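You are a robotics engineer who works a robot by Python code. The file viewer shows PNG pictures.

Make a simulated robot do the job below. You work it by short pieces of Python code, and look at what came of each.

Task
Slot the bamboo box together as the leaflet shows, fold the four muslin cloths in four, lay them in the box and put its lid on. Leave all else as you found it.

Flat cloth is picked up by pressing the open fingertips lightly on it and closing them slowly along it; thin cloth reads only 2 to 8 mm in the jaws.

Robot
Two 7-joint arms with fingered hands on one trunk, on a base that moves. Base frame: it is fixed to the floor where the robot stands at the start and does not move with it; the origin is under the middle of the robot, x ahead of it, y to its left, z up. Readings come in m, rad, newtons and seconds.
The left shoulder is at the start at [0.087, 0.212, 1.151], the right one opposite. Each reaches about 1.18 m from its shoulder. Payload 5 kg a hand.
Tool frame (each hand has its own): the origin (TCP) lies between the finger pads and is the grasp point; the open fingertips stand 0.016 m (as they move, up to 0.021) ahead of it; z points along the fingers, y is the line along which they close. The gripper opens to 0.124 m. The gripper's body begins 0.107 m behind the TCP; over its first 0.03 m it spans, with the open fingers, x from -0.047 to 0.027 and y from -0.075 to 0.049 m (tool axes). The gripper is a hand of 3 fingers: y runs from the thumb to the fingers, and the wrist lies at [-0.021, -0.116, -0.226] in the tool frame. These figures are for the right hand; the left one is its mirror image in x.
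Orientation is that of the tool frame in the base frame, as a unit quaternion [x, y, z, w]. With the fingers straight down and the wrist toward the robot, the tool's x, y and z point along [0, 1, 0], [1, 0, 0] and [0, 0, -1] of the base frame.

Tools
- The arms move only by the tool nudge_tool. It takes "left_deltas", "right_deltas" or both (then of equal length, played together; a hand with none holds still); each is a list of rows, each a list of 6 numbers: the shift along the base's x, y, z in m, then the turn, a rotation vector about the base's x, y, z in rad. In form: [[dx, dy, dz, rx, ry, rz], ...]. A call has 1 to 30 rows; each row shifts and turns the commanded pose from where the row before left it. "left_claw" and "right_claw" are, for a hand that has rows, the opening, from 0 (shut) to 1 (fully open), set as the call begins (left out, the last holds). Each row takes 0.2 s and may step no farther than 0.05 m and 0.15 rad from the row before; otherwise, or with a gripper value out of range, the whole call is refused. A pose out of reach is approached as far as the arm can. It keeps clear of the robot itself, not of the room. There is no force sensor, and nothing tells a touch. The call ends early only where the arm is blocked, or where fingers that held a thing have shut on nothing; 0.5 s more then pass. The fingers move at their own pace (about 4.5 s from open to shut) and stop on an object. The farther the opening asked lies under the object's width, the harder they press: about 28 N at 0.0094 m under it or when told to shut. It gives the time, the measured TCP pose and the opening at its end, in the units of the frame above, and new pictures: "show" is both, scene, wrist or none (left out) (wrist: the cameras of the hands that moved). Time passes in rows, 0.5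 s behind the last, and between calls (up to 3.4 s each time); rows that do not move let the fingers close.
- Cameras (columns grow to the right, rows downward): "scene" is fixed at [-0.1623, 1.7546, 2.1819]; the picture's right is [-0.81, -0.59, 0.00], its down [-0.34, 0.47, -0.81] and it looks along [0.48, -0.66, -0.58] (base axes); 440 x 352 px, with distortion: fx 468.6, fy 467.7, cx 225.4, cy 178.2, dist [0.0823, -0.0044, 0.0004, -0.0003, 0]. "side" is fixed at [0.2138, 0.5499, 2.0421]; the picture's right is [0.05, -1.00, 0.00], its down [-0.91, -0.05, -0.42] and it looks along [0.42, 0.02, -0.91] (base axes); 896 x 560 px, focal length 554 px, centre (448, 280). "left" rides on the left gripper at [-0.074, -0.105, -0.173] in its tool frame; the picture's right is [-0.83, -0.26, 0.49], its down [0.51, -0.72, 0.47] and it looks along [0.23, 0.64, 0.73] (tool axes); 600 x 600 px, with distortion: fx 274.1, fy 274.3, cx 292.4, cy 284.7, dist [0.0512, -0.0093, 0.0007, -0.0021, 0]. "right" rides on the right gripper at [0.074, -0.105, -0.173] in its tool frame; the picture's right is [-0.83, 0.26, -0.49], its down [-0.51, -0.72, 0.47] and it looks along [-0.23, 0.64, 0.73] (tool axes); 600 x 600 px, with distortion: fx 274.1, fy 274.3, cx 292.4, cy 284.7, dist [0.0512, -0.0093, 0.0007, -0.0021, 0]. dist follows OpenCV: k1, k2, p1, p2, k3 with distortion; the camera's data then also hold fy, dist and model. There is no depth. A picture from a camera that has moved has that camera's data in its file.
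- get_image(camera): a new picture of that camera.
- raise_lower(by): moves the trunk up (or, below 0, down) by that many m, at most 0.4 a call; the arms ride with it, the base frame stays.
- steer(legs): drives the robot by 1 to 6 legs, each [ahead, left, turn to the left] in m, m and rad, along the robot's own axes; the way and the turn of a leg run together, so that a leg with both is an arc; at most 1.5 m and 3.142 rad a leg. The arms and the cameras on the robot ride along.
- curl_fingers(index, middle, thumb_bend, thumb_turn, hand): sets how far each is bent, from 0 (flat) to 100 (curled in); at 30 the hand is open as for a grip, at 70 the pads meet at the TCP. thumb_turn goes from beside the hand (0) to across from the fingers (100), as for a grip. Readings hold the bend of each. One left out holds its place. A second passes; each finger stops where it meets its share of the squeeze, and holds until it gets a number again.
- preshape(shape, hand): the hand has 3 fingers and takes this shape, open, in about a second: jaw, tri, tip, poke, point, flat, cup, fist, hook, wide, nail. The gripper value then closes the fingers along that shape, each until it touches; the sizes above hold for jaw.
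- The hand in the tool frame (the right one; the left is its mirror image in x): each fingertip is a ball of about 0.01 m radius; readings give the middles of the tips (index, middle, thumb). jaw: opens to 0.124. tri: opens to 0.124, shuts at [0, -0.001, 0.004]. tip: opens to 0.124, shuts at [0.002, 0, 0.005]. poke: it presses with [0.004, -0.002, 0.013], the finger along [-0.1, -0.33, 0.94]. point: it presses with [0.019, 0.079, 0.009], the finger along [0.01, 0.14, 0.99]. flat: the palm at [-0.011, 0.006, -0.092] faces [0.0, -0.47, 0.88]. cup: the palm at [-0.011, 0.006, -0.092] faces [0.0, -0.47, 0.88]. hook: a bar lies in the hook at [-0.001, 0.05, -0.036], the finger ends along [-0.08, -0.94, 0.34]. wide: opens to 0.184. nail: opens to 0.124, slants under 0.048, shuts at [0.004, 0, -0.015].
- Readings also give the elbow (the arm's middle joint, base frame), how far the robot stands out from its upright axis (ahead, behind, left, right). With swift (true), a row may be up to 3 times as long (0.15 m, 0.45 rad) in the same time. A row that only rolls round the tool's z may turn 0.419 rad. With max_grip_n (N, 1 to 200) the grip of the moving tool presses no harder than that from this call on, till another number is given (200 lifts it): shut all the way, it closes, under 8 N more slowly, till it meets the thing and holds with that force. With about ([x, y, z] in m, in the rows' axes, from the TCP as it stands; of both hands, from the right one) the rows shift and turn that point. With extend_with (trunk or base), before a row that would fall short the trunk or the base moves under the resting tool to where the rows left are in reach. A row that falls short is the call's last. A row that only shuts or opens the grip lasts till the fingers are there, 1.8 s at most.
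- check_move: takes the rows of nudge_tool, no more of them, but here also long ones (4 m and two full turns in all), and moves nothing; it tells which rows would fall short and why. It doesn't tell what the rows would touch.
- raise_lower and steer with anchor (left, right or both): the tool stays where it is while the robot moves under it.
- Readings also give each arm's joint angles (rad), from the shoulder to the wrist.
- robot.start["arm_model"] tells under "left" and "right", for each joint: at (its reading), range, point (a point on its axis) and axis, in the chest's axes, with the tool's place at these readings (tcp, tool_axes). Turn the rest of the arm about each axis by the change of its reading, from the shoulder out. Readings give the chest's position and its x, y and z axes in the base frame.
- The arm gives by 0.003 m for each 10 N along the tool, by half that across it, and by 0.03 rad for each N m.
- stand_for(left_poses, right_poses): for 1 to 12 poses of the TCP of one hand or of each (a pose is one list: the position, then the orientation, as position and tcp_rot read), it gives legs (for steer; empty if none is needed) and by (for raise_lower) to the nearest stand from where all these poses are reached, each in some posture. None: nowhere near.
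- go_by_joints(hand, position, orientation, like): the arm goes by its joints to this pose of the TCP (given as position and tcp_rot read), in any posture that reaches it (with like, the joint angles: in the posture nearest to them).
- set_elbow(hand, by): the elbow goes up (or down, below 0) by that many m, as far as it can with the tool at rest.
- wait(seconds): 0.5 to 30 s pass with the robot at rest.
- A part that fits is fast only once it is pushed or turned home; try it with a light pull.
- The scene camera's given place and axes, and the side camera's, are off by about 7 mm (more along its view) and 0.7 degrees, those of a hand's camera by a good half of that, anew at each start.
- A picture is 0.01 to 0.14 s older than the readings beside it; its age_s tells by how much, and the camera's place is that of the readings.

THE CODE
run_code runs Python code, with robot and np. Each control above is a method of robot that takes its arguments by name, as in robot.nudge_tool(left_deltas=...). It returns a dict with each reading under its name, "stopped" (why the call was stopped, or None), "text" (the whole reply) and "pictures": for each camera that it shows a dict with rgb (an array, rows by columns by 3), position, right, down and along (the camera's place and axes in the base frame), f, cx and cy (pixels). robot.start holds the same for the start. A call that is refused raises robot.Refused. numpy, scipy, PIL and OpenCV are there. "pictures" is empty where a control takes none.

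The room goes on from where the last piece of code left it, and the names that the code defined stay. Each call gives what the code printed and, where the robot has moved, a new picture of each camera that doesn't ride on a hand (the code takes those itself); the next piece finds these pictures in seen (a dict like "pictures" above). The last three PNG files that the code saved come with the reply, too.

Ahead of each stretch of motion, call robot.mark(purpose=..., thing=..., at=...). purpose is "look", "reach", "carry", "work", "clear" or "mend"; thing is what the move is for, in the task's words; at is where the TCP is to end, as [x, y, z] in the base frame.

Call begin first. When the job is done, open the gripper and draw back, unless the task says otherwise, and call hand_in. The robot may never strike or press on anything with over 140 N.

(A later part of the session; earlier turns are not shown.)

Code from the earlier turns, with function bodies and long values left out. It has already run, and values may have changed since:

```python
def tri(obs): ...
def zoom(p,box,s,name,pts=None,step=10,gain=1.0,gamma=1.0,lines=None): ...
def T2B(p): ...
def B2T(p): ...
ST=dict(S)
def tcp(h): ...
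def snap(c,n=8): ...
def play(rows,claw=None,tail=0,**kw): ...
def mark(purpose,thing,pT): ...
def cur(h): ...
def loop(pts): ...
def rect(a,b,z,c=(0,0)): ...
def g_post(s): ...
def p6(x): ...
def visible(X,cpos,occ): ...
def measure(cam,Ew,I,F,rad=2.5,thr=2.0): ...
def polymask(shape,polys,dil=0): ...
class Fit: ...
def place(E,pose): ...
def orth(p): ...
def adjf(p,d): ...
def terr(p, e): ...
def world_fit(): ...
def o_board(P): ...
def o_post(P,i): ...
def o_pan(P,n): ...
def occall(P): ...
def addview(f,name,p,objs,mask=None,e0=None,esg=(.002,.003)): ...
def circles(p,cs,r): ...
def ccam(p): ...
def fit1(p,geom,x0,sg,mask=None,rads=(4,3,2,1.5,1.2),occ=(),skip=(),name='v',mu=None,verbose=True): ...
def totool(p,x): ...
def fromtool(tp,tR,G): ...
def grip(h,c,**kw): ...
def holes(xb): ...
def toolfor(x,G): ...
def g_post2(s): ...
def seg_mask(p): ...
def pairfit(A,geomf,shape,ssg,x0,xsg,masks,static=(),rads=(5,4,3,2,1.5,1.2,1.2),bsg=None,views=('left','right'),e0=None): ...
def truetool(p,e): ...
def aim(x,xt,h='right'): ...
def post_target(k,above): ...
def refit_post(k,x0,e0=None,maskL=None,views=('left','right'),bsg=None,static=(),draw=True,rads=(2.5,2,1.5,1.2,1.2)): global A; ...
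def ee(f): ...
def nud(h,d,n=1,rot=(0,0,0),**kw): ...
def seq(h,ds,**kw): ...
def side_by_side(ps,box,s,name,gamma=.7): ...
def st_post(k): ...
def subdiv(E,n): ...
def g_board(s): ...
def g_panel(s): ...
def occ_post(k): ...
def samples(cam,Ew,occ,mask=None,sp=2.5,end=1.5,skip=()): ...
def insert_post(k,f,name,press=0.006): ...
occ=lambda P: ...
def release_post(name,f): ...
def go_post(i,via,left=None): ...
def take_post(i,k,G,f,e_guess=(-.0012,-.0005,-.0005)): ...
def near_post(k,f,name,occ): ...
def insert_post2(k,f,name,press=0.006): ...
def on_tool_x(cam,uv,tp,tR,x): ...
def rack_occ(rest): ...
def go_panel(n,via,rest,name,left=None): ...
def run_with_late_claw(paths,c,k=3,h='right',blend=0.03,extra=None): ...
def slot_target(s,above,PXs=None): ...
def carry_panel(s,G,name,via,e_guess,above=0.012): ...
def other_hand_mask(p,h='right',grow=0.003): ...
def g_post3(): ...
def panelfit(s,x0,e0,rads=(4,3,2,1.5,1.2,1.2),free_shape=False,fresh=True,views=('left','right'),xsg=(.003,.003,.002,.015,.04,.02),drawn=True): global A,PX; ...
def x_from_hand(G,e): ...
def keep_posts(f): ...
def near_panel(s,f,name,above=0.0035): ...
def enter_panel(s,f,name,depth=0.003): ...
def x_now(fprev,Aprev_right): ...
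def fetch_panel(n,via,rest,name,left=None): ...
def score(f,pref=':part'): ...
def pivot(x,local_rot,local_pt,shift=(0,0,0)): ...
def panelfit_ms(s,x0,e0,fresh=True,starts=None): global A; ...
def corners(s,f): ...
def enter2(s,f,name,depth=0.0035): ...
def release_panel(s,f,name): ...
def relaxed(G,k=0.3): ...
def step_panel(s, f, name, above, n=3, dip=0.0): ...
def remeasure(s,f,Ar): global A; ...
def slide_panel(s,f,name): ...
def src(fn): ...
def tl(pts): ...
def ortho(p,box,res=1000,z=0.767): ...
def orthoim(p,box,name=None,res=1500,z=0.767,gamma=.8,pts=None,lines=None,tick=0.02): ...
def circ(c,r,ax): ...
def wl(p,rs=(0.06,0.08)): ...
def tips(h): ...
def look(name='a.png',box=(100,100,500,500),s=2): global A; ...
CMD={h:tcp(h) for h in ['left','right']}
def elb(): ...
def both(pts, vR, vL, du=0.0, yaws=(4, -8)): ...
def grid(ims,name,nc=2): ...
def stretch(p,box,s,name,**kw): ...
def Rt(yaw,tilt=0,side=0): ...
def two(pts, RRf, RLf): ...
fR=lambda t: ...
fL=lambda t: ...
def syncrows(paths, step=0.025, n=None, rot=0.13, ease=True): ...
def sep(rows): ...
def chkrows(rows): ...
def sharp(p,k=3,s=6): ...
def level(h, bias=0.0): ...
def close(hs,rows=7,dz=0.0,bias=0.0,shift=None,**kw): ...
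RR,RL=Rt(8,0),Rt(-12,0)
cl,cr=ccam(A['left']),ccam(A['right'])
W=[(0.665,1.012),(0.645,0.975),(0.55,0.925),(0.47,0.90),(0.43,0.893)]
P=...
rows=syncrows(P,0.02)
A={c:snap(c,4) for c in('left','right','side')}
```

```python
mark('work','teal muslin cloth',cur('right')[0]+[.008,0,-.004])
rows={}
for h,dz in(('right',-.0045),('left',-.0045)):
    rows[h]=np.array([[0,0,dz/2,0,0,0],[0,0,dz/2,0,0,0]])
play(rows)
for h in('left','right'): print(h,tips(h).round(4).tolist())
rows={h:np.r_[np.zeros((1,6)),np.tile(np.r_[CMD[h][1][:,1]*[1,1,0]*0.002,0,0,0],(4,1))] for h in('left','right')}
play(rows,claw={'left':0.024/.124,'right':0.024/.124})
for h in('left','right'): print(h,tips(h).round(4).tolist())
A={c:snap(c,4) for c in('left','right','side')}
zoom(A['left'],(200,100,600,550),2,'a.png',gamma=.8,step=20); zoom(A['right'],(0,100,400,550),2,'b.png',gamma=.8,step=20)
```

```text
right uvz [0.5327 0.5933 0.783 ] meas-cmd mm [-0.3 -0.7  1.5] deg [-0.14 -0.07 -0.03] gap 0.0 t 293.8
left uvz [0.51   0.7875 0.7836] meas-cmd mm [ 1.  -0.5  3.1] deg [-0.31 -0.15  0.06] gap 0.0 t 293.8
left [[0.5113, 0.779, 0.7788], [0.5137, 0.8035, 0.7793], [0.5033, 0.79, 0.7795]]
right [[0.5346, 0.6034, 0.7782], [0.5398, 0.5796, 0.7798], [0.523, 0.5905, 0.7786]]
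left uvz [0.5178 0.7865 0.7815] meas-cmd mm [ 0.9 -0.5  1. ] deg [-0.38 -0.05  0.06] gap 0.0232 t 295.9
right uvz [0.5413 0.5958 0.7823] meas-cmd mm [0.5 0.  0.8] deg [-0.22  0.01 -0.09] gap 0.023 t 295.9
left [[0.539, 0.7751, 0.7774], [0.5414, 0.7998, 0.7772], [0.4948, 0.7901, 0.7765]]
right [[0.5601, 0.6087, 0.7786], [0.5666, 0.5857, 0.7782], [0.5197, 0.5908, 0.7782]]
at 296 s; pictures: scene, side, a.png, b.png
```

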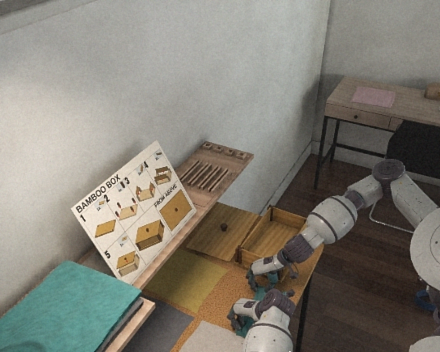

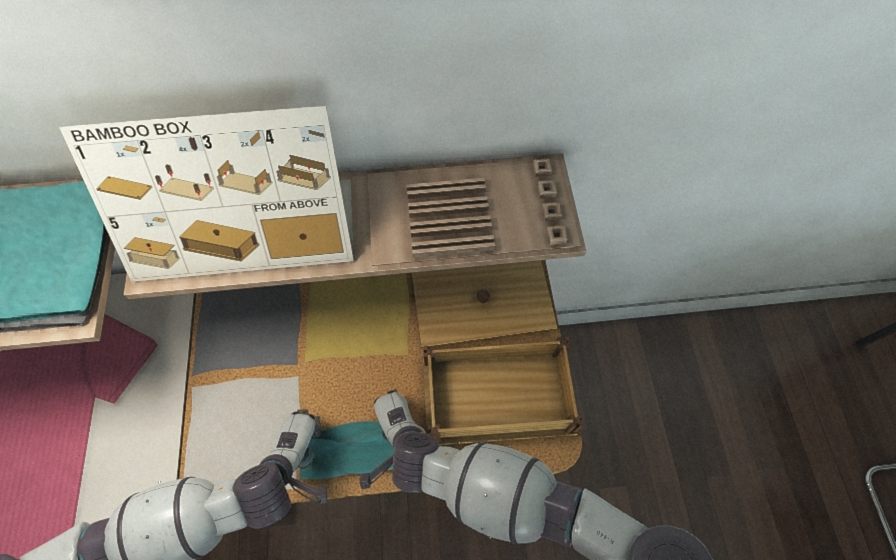

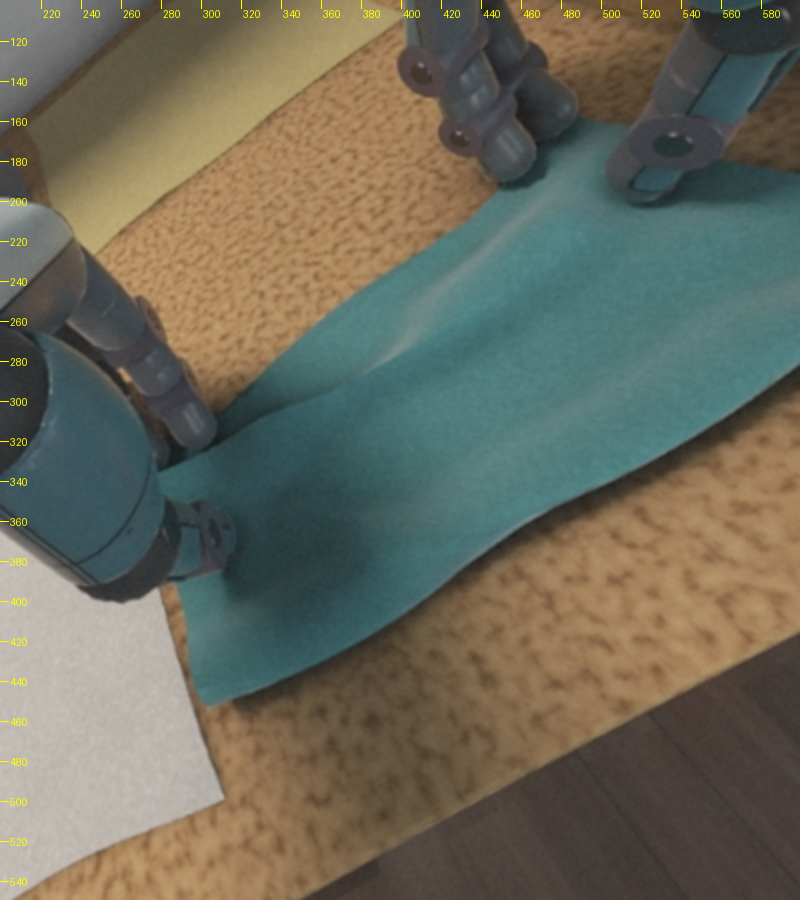

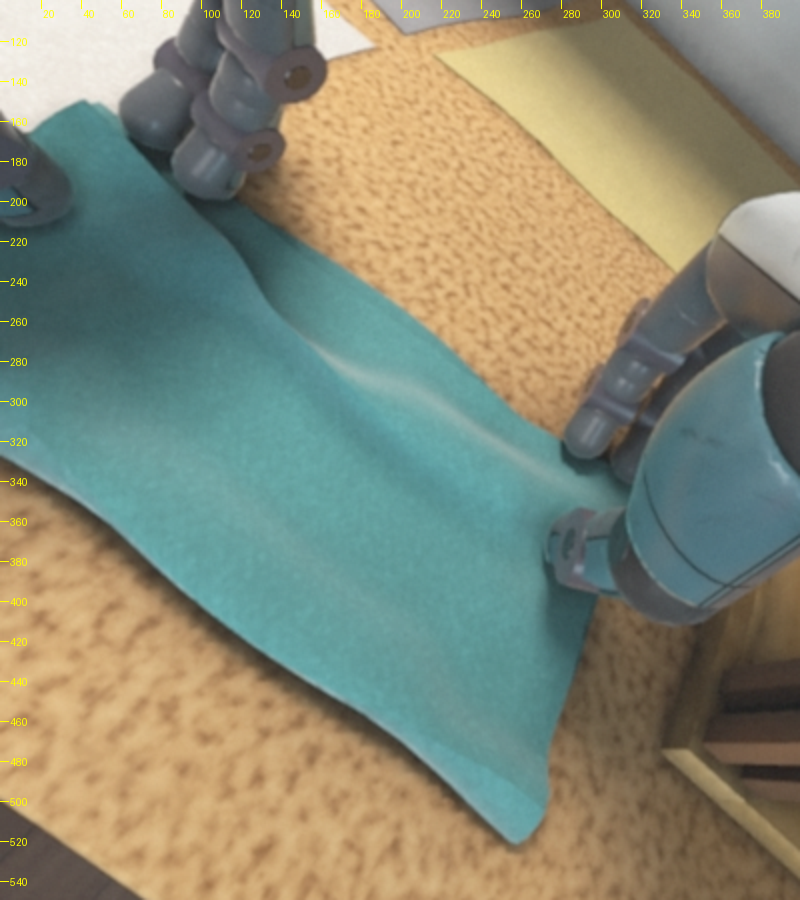

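```python
z=np.r_[[[0,0,-.001,0,0,0]],np.tile(np.r_[CMD['left'][1][:,1]*[1,1,0]*0.003,0,0,0],(3,1))]
play({'left':z},claw={'left':0.042/.124})
print(tips('left').round(4).tolist())
A={c:snap(c,4) for c in('left','right')}
zoom(A['right'],(0,100,250,350),4,'b.png',gamma=.8,step=20)
```

```text
left uvz [0.5266 0.7855 0.7809] meas-cmd mm [ 0.7 -0.4  1.4] deg [-0.38 -0.05  0.06] gap 0.0439 t 297.2
[[0.5566, 0.7729, 0.777], [0.5586, 0.7986, 0.7769], [0.4937, 0.7895, 0.7766]]
at 297 s; pictures: scene, side, b.png
```

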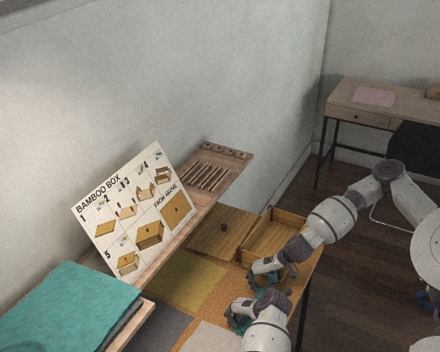

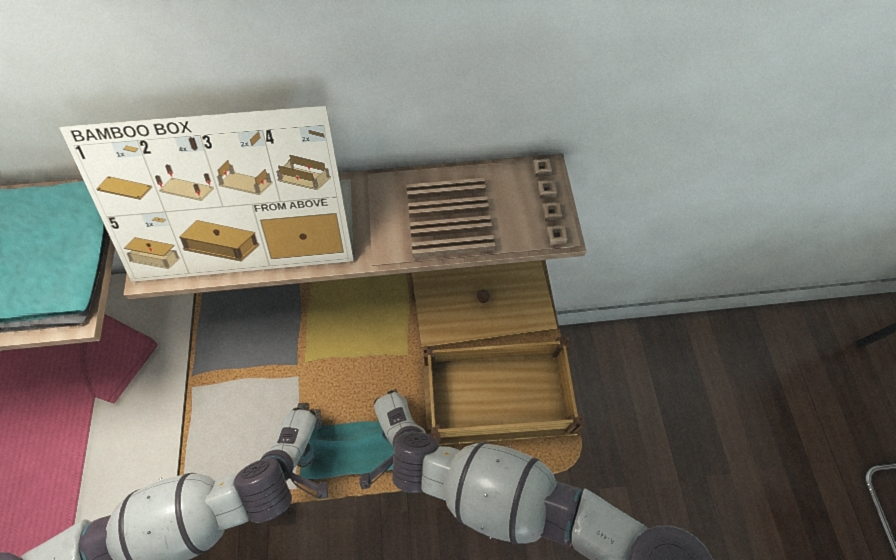

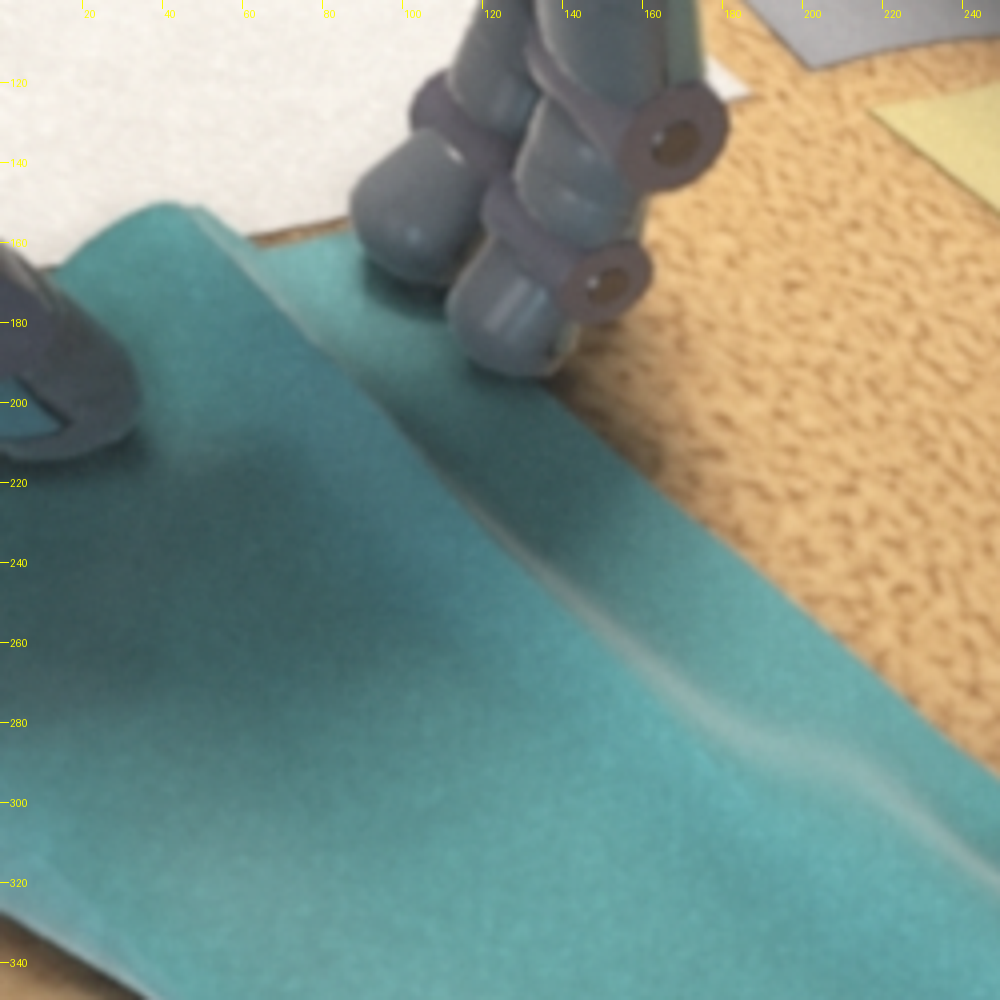

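```python
pr,Rr=cur('right'); pl_,Rl=cur('left')
P={'right':[(pr+[0,0,.035],Rr),((0.475,0.575,0.885),Rt(50))],'left':[(pl_+[0,0,.035],Rl),((0.55,0.73,0.875),Rt(-50))]}
rows=syncrows(P,0.035); assert chkrows(rows)
mark('reach','teal muslin cloth',(0.475,0.575,0.885))
play(rows,claw={'right':0.044/.124} if False else None); elb()
A={c:snap(c,12) for c in('left','right','side')}
side_by_side([A['left'],A['right']],(0,0,600,600),1,'a.png')
grid([orthoim(sharp(A[c],2),(0.40,0.60,0.52,0.84),res=2200,z=0.769) for c in('left','right','side')],'c.png')
```

```text
8 rows ok
right uvz [0.4753 0.5748 0.8864] meas-cmd mm [ 0.3 -0.2  1.4] deg [ 0.15  0.06 -0.16] gap 0.0223 t 299.3
left uvz [0.5499 0.7296 0.8764] meas-cmd mm [-0.1 -0.4  1.4] deg [-0.17  0.19  0.19] gap 0.0419 t 299.3
elbows [0.3133 1.2347 1.0612] [0.1342 0.1463 1.21  ]
at 299 s; pictures: scene, side, a.png, c.png
```

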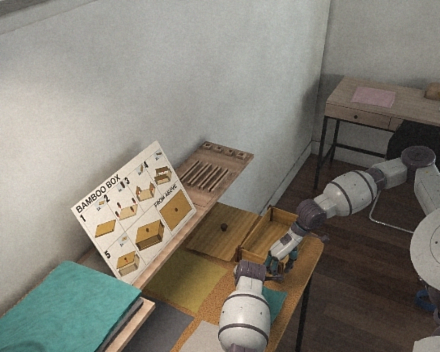

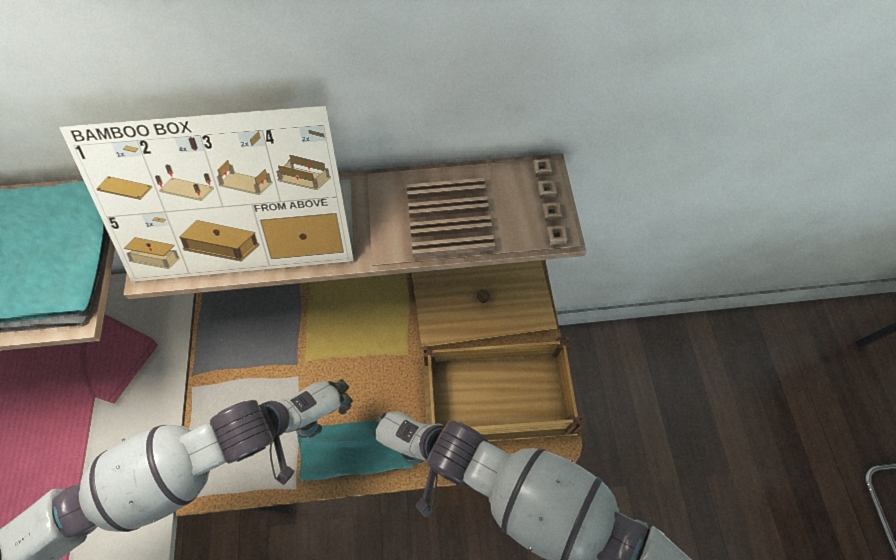

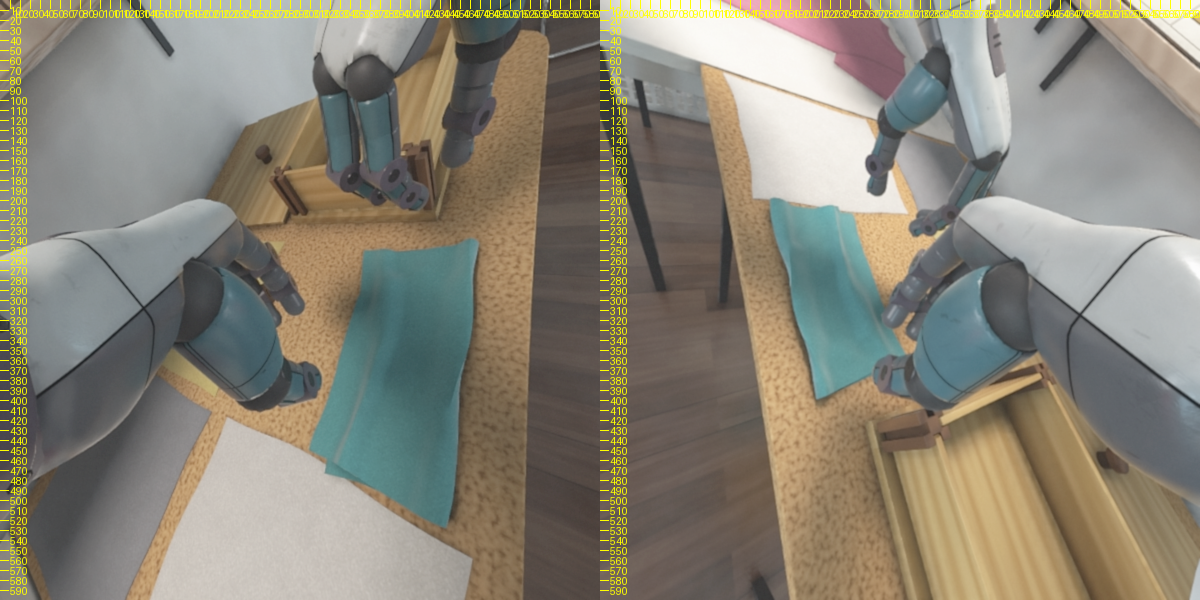

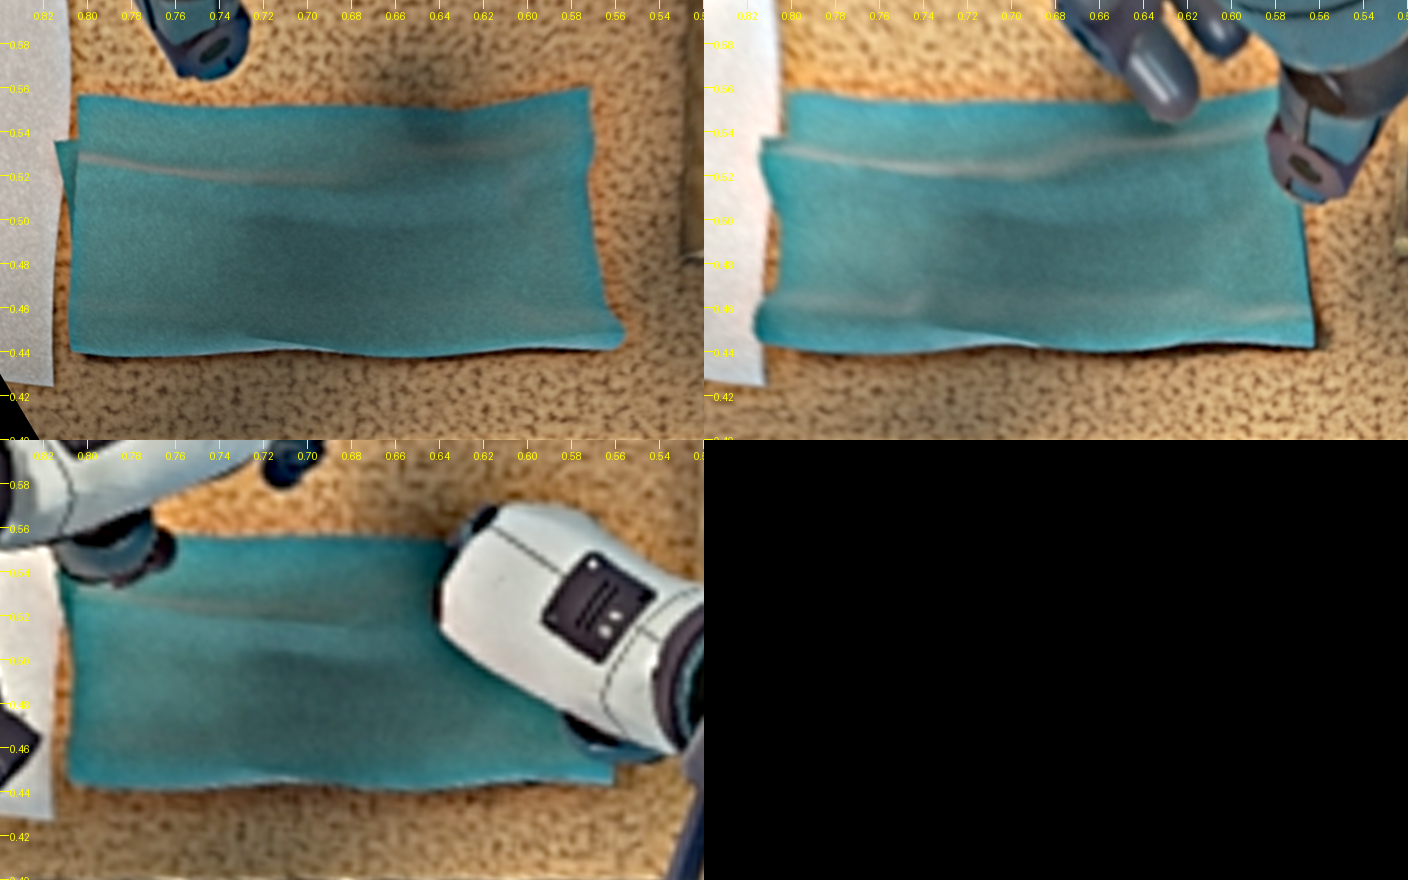

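```python
for du,sd in [(0.082,0),(0.082,3),(0.082,6),(0.07,0),(0.05,0)]:
    RR,RL=Rt(90,0,-sd),Rt(-90,0,-sd)
    PR=np.array([0.499-du/2,0.598,0.779]); PL=np.array([0.499+du/2,0.598,0.778])
    P={'right':[((0.445,0.59,0.85),Rt(85,0,-sd)),(PR+[0,0,.025],RR),(PR,RR)],'left':[((0.56,0.64,0.85),Rt(-82,0,-sd)),(PL+[0,0,.025],RL),(PL,RL)]}
    print(du,sd,B2T(RR[:,2]).round(2),B2T(RL[:,2]).round(2)); chkrows(syncrows(P,0.035))
```

```text
0.082 0 [ 0.  0. -1.] [ 0.  0. -1.]
10 rows ok
0.082 3 [ 0.05 -0.   -1.  ] [-0.05 -0.   -1.  ]
10 rows ok
0.082 6 [ 0.1  -0.   -0.99] [-0.1  -0.   -0.99]
10 rows ok
0.07 0 [ 0.  0. -1.] [ 0.  0. -1.]
10 rows ok
0.05 0 [ 0.  0. -1.] [ 0.  0. -1.]
10 rows ok
at 299 s; pictures: scene, side
```

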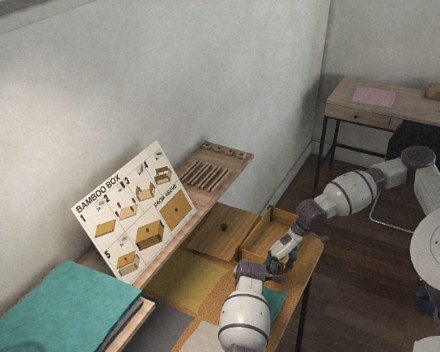

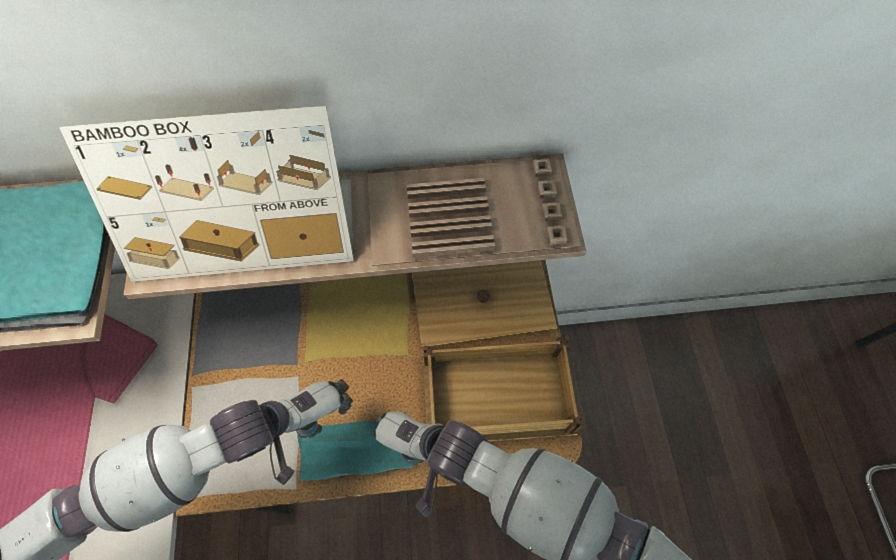

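```python
RR,RL=Rt(90,0.8,-2),Rt(-90,-1.0,-2)
PR=np.array([0.457,0.590,0.778]); PL=np.array([0.541,0.596,0.777])
P={'right':[((0.445,0.588,0.85),Rt(85,0,-3)),(PR+[0,0,.025],RR),(PR,RR)],'left':[((0.56,0.64,0.85),Rt(-82,0,-3)),(PL+[0,0,.025],RL),(PL,RL)]}
rows=syncrows(P,0.03); assert chkrows(rows)
mark('reach','teal muslin cloth',PL)
play(rows,claw={'right':0.044/.124,'left':0.044/.124}); elb()
for h in('left','right'): print(h,tips(h).round(4).tolist())
A={c:snap(c,4) for c in('left','right','side')}
side_by_side([A['left'],A['right']],(150,150,500,550),2,'a.png')
zoom(A['side'],(330,390,470,500),7,'c.png',gamma=.8)
```

```text
10 rows ok
right uvz [0.4569 0.5894 0.78  ] meas-cmd mm [-0.1 -0.6  2. ] deg [-0.04 -0.01 -0.24] gap 0.0409 t 301.7
left uvz [0.5408 0.5952 0.779 ] meas-cmd mm [-0.2 -0.8  2. ] deg [-0.03 -0.01  0.31] gap 0.0436 t 301.7
elbows [0.3553 1.0942 1.003 ] [0.1807 0.1704 1.1529]
left [[0.5321, 0.5628, 0.7737], [0.5565, 0.564, 0.773], [0.5406, 0.6286, 0.7756]]
right [[0.4491, 0.6219, 0.7754], [0.473, 0.6217, 0.7762], [0.457, 0.5568, 0.7758]]
at 302 s; pictures: scene, side, a.png, c.png
```

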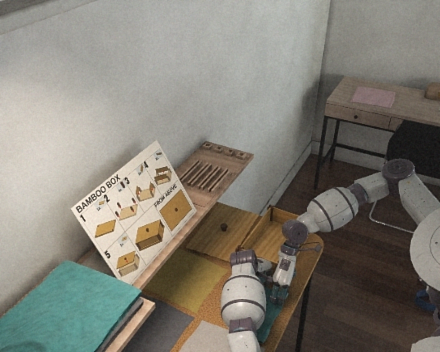

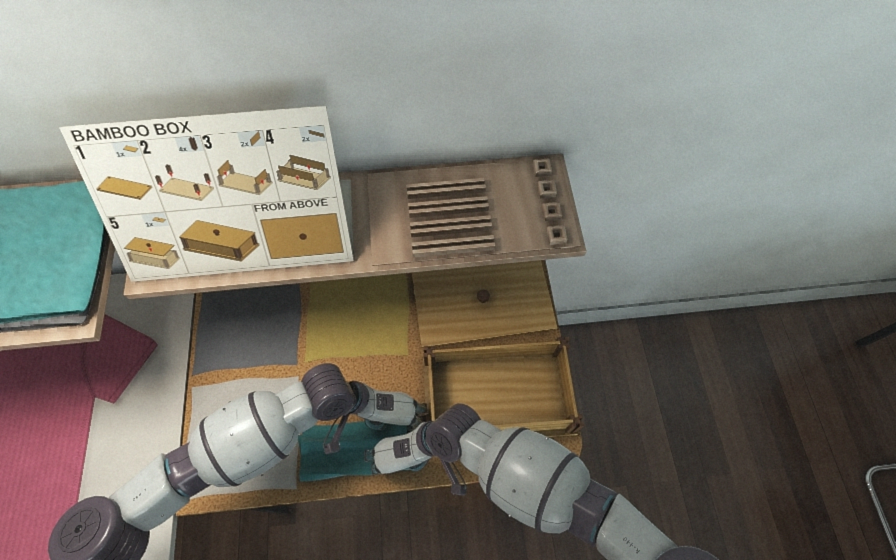

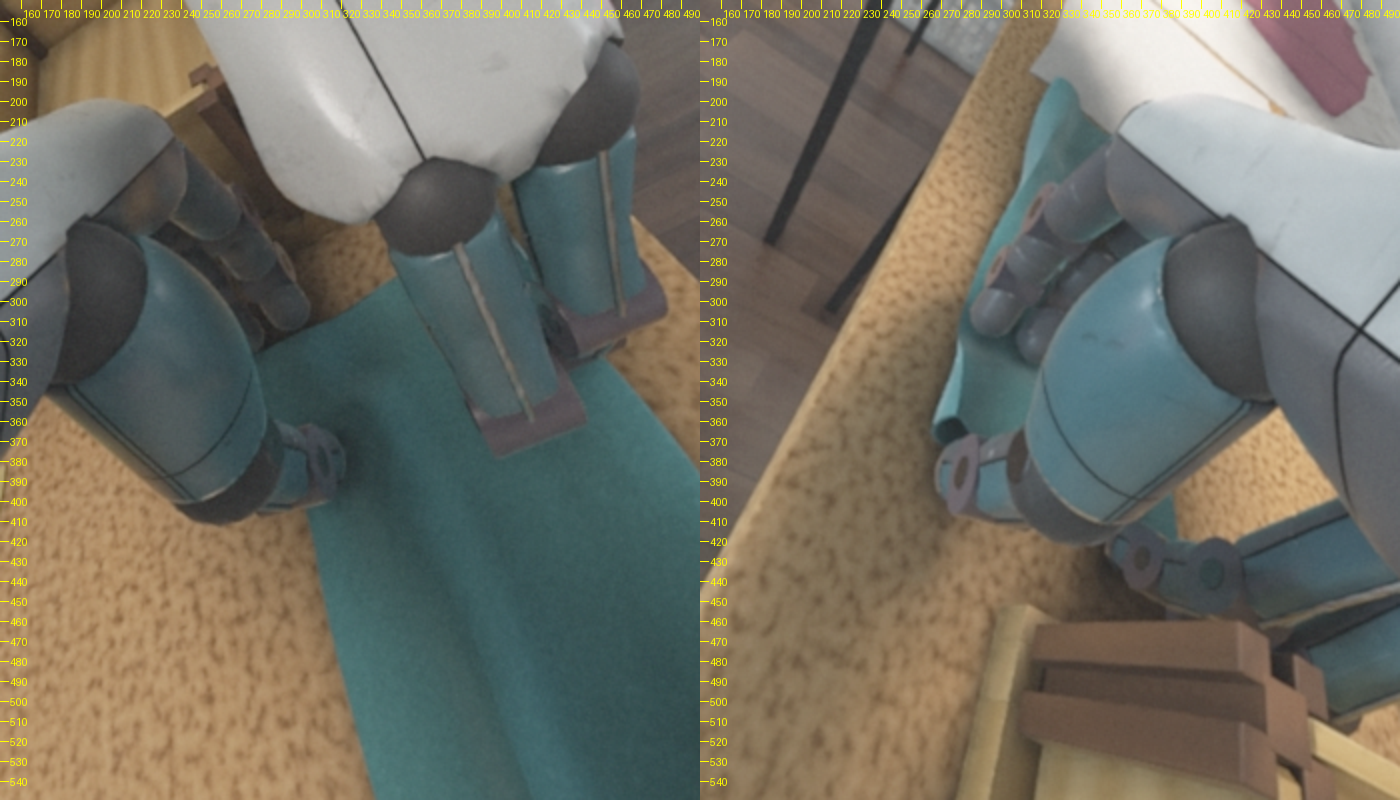

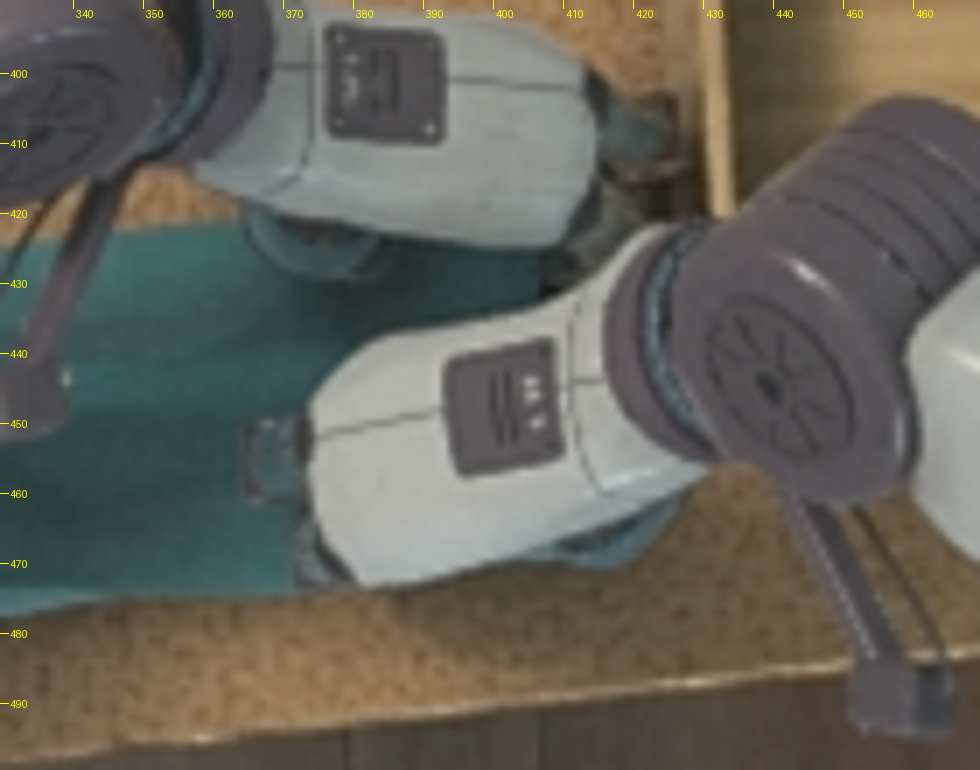

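```python
mark('work','teal muslin cloth',PL+[0,.02,0])
zl=np.zeros((11,6)); zr=np.zeros((11,6))
zl[0,2]=-.001; zr[0,2]=-.001
zl[0:9,:3]+=T2B((0,.0022,0)); zr[0:8,:3]+=T2B((0,.0024,0)); zr[8:10,:3]+=T2B((0,.003,0))
play({'left':zl,'right':zr},claw={'left':0,'right':0},max_grip_n=25)
for h in('left','right'): print(h,tips(h).round(4).tolist())
A={c:snap(c,4) for c in('left','right','side')}
side_by_side([A['left'],A['right']],(200,200,450,500),3,'a.png')
zoom(A['side'],(290,390,470,500),6,'c.png',gamma=.8)
```

```text
left uvz [0.5399 0.6152 0.78  ] meas-cmd mm [-1.1 -0.6  4. ] deg [-0.03 -0.01  0.31] gap 0.0 t 304.4
right uvz [0.4575 0.6151 0.7806] meas-cmd mm [ 0.5 -0.1  3.6] deg [-0.29 -0.23  0.33] gap 0.0 t 304.4
left [[0.5264, 0.6082, 0.7745], [0.5541, 0.6134, 0.777], [0.5391, 0.6264, 0.7772]]
right [[0.4476, 0.6183, 0.7754], [0.473, 0.6191, 0.777], [0.4596, 0.6028, 0.7759]]
at 304 s; pictures: scene, side, a.png, c.png
```

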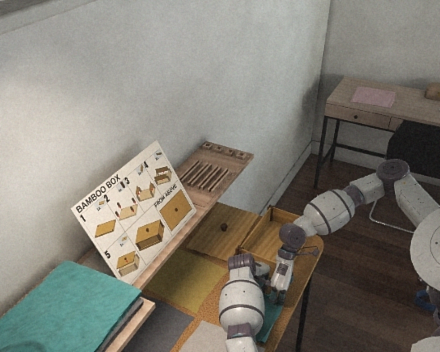

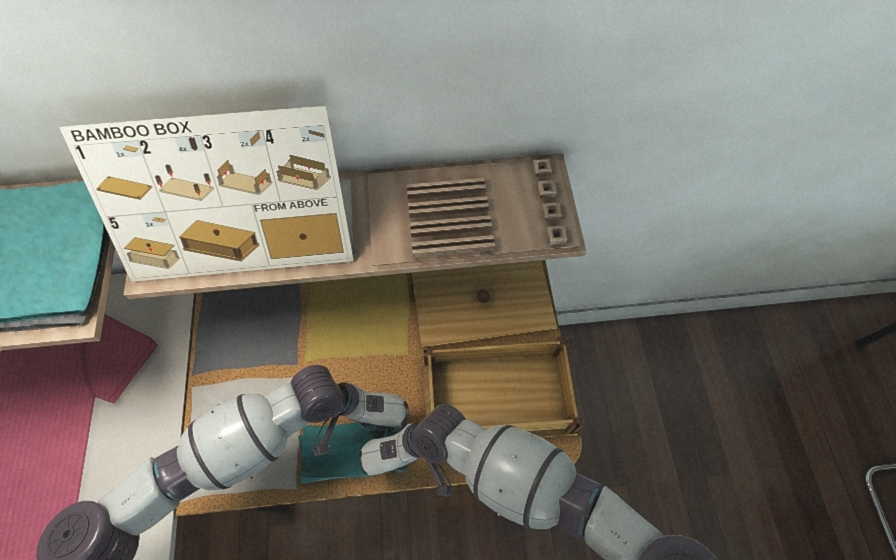

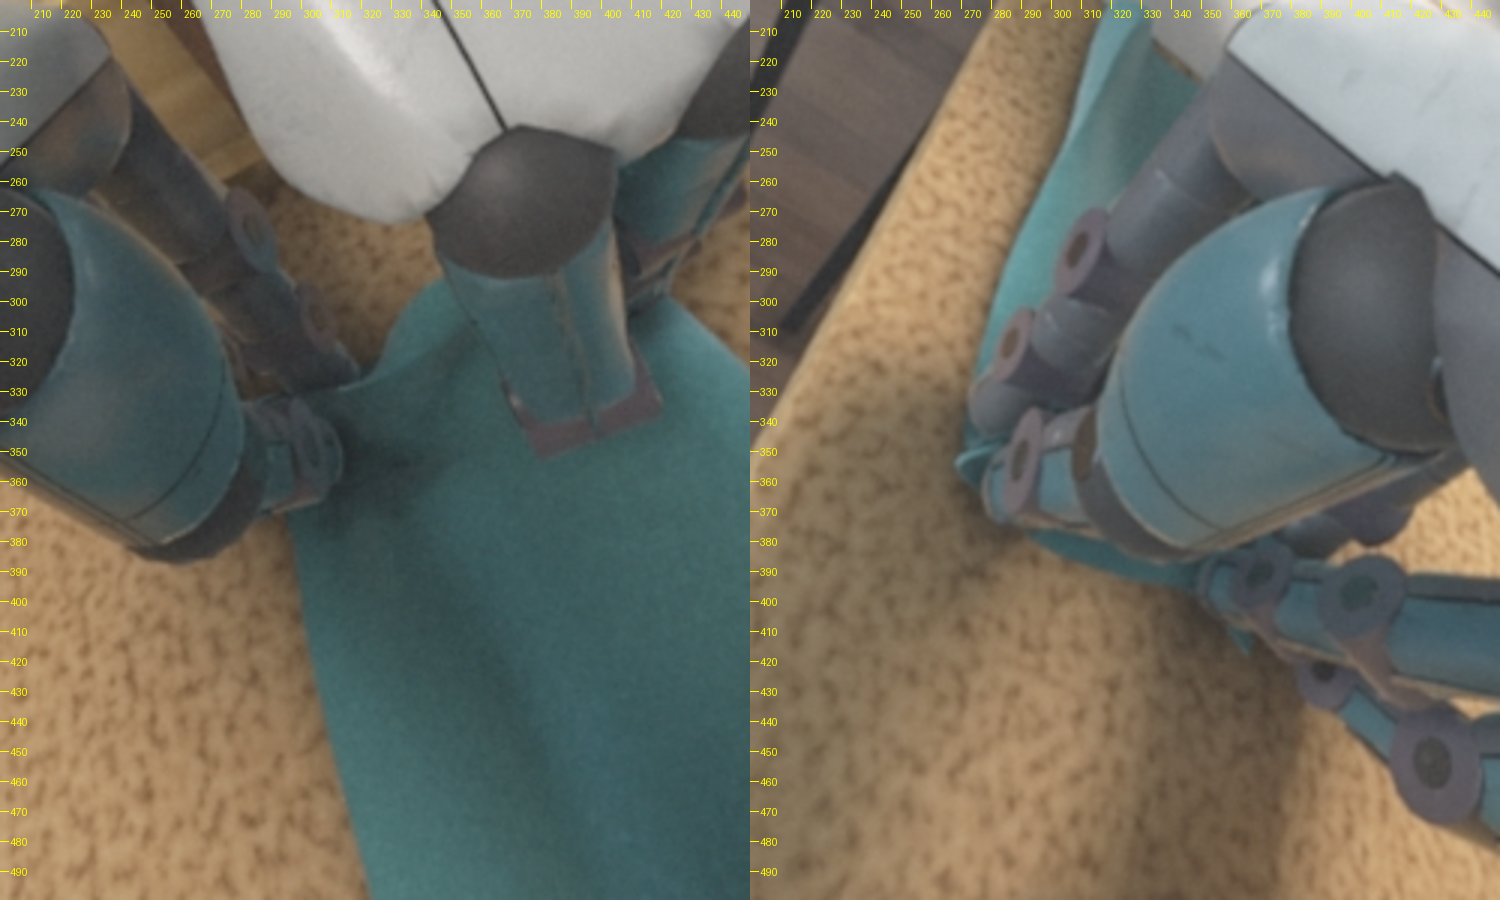

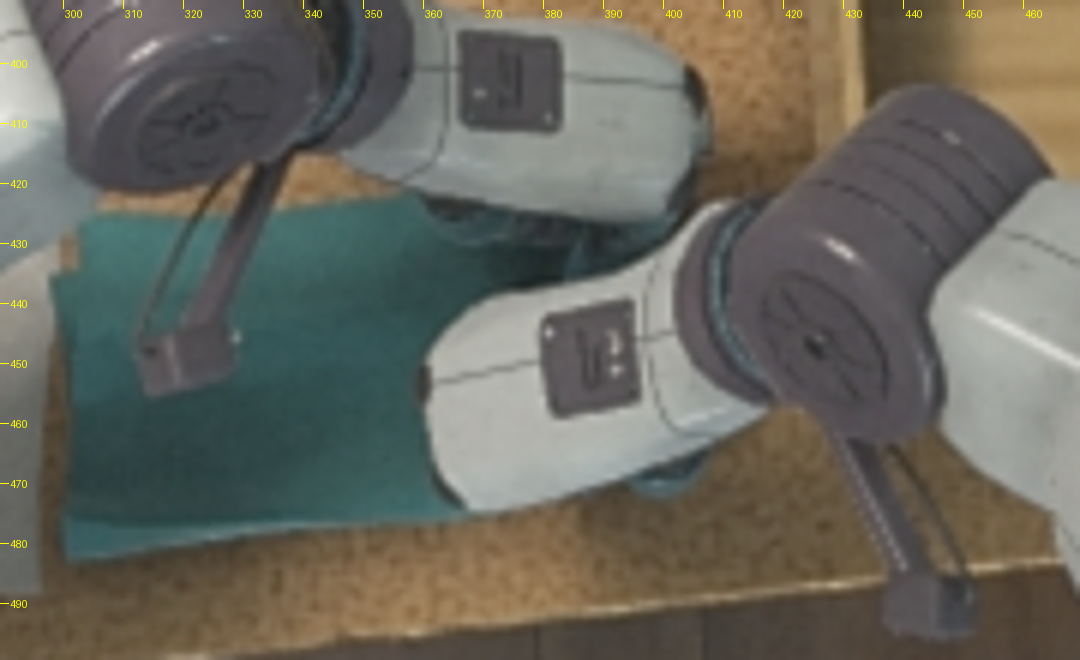

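```python
pr,Rr=cur('right'); pl_,Rl=cur('left')
mark('work','teal muslin cloth',pl_+[0,.012,.055])
play(syncrows({'right':[(pr+[0,.003,.025],Rr),(pr+[0,.012,.055],Rr)],'left':[(pl_+[0,.003,.025],Rl),(pl_+[0,.012,.055],Rl)]},0.02))
for h in('left','right'): print(h,ST[h+'_fingertips'])
A={c:snap(c,4) for c in('left','right','side','scene')}
side_by_side([A['left'],A['right']],(200,200,450,500),3,'a.png')
zoom(A['scene'],(200,240,330,352),8,'c.png',gamma=.7)
```

```text
right uvz [0.4571 0.6278 0.8331] meas-cmd mm [0.1 0.6 1.1] deg [-0.07 -0.25  0.34] gap 0.0 t 305.5
left uvz [0.5406 0.6282 0.8321] meas-cmd mm [-0.4  0.4  1.1] deg [-0.03 -0.01  0.42] gap 0.0 t 305.5
left [[-0.0133, 0.007, 0.0058], [0.0149, 0.002, 0.0031], [-0.0006, -0.0112, 0.003]]
right [[0.0101, 0.0033, 0.0048], [-0.0153, 0.0039, 0.0042], [-0.0016, -0.0121, 0.0053]]
at 305 s; pictures: scene, side, a.png, c.png
```

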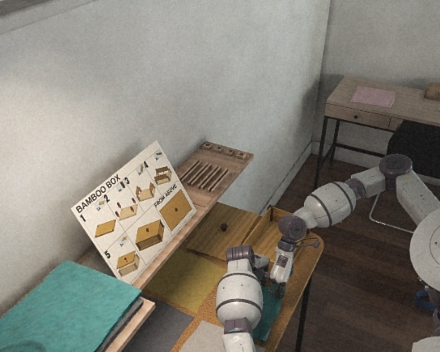

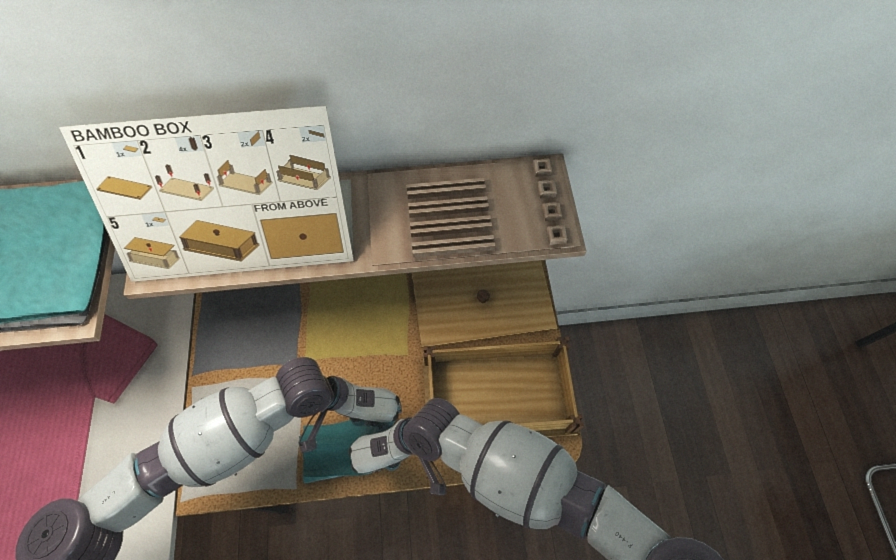

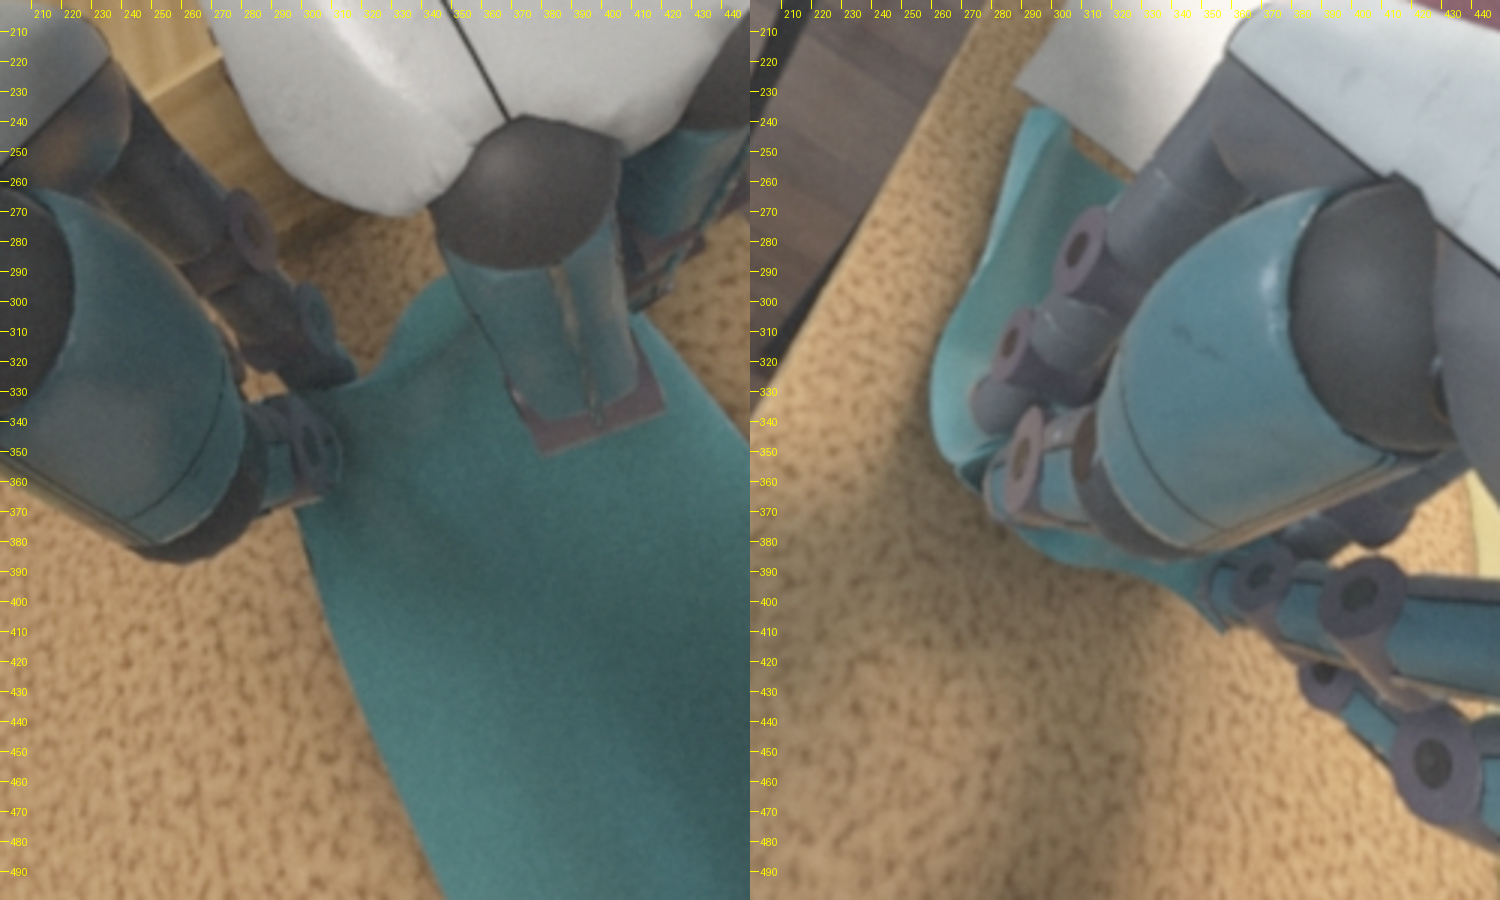

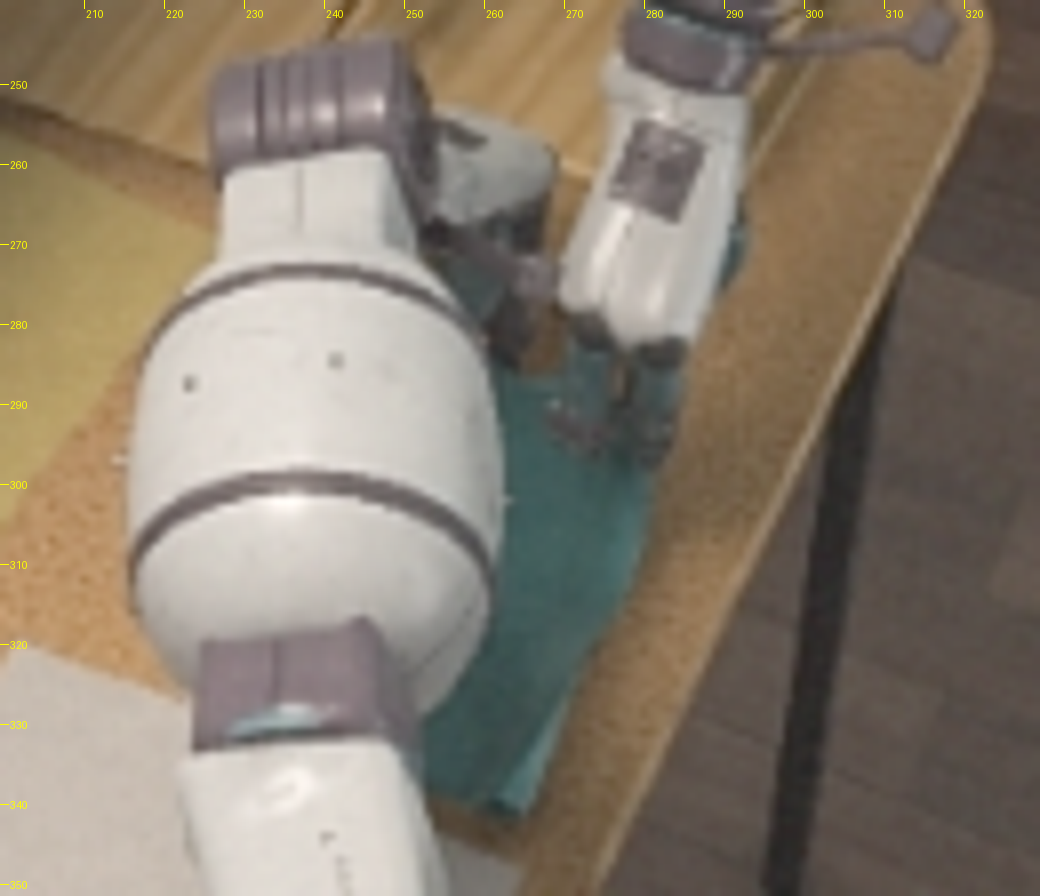

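```python
W=[(0.655,0.852),(0.695,0.856),(0.735,0.835),(0.757,0.80)]
P={'right':[((u,v+0.005,z),Rr) for (v,z),u in zip(W,(0.457,0.457,0.457,0.456))],'left':[((u,v-0.004,z),Rl) for (v,z),u in zip(W,(0.540,0.540,0.539,0.538))]}
rows=syncrows(P,0.02); assert chkrows(rows)
mark('work','teal muslin cloth',(0.538,0.753,0.80))
play(rows); elb()
A={c:snap(c,4) for c in('left','right','side','scene')}
side_by_side([A['left'],A['right']],(150,180,500,560),2,'a.png')
zoom(A['side'],(260,390,420,500),6,'c.png',gamma=.8)
```

```text
10 rows ok
right uvz [0.4559 0.7622 0.8007] meas-cmd mm [-0.1  0.2  0.7] deg [-0.06 -0.13  0.23] gap 0.0 t 307.9
left uvz [0.5381 0.7532 0.8007] meas-cmd mm [0.1 0.2 0.7] deg [-0.03 -0.01  0.42] gap 0.0 t 307.9
elbows [0.3067 1.2237 1.015 ] [0.2858 0.2698 1.1779]
at 308 s; pictures: scene, side, a.png, c.png
```

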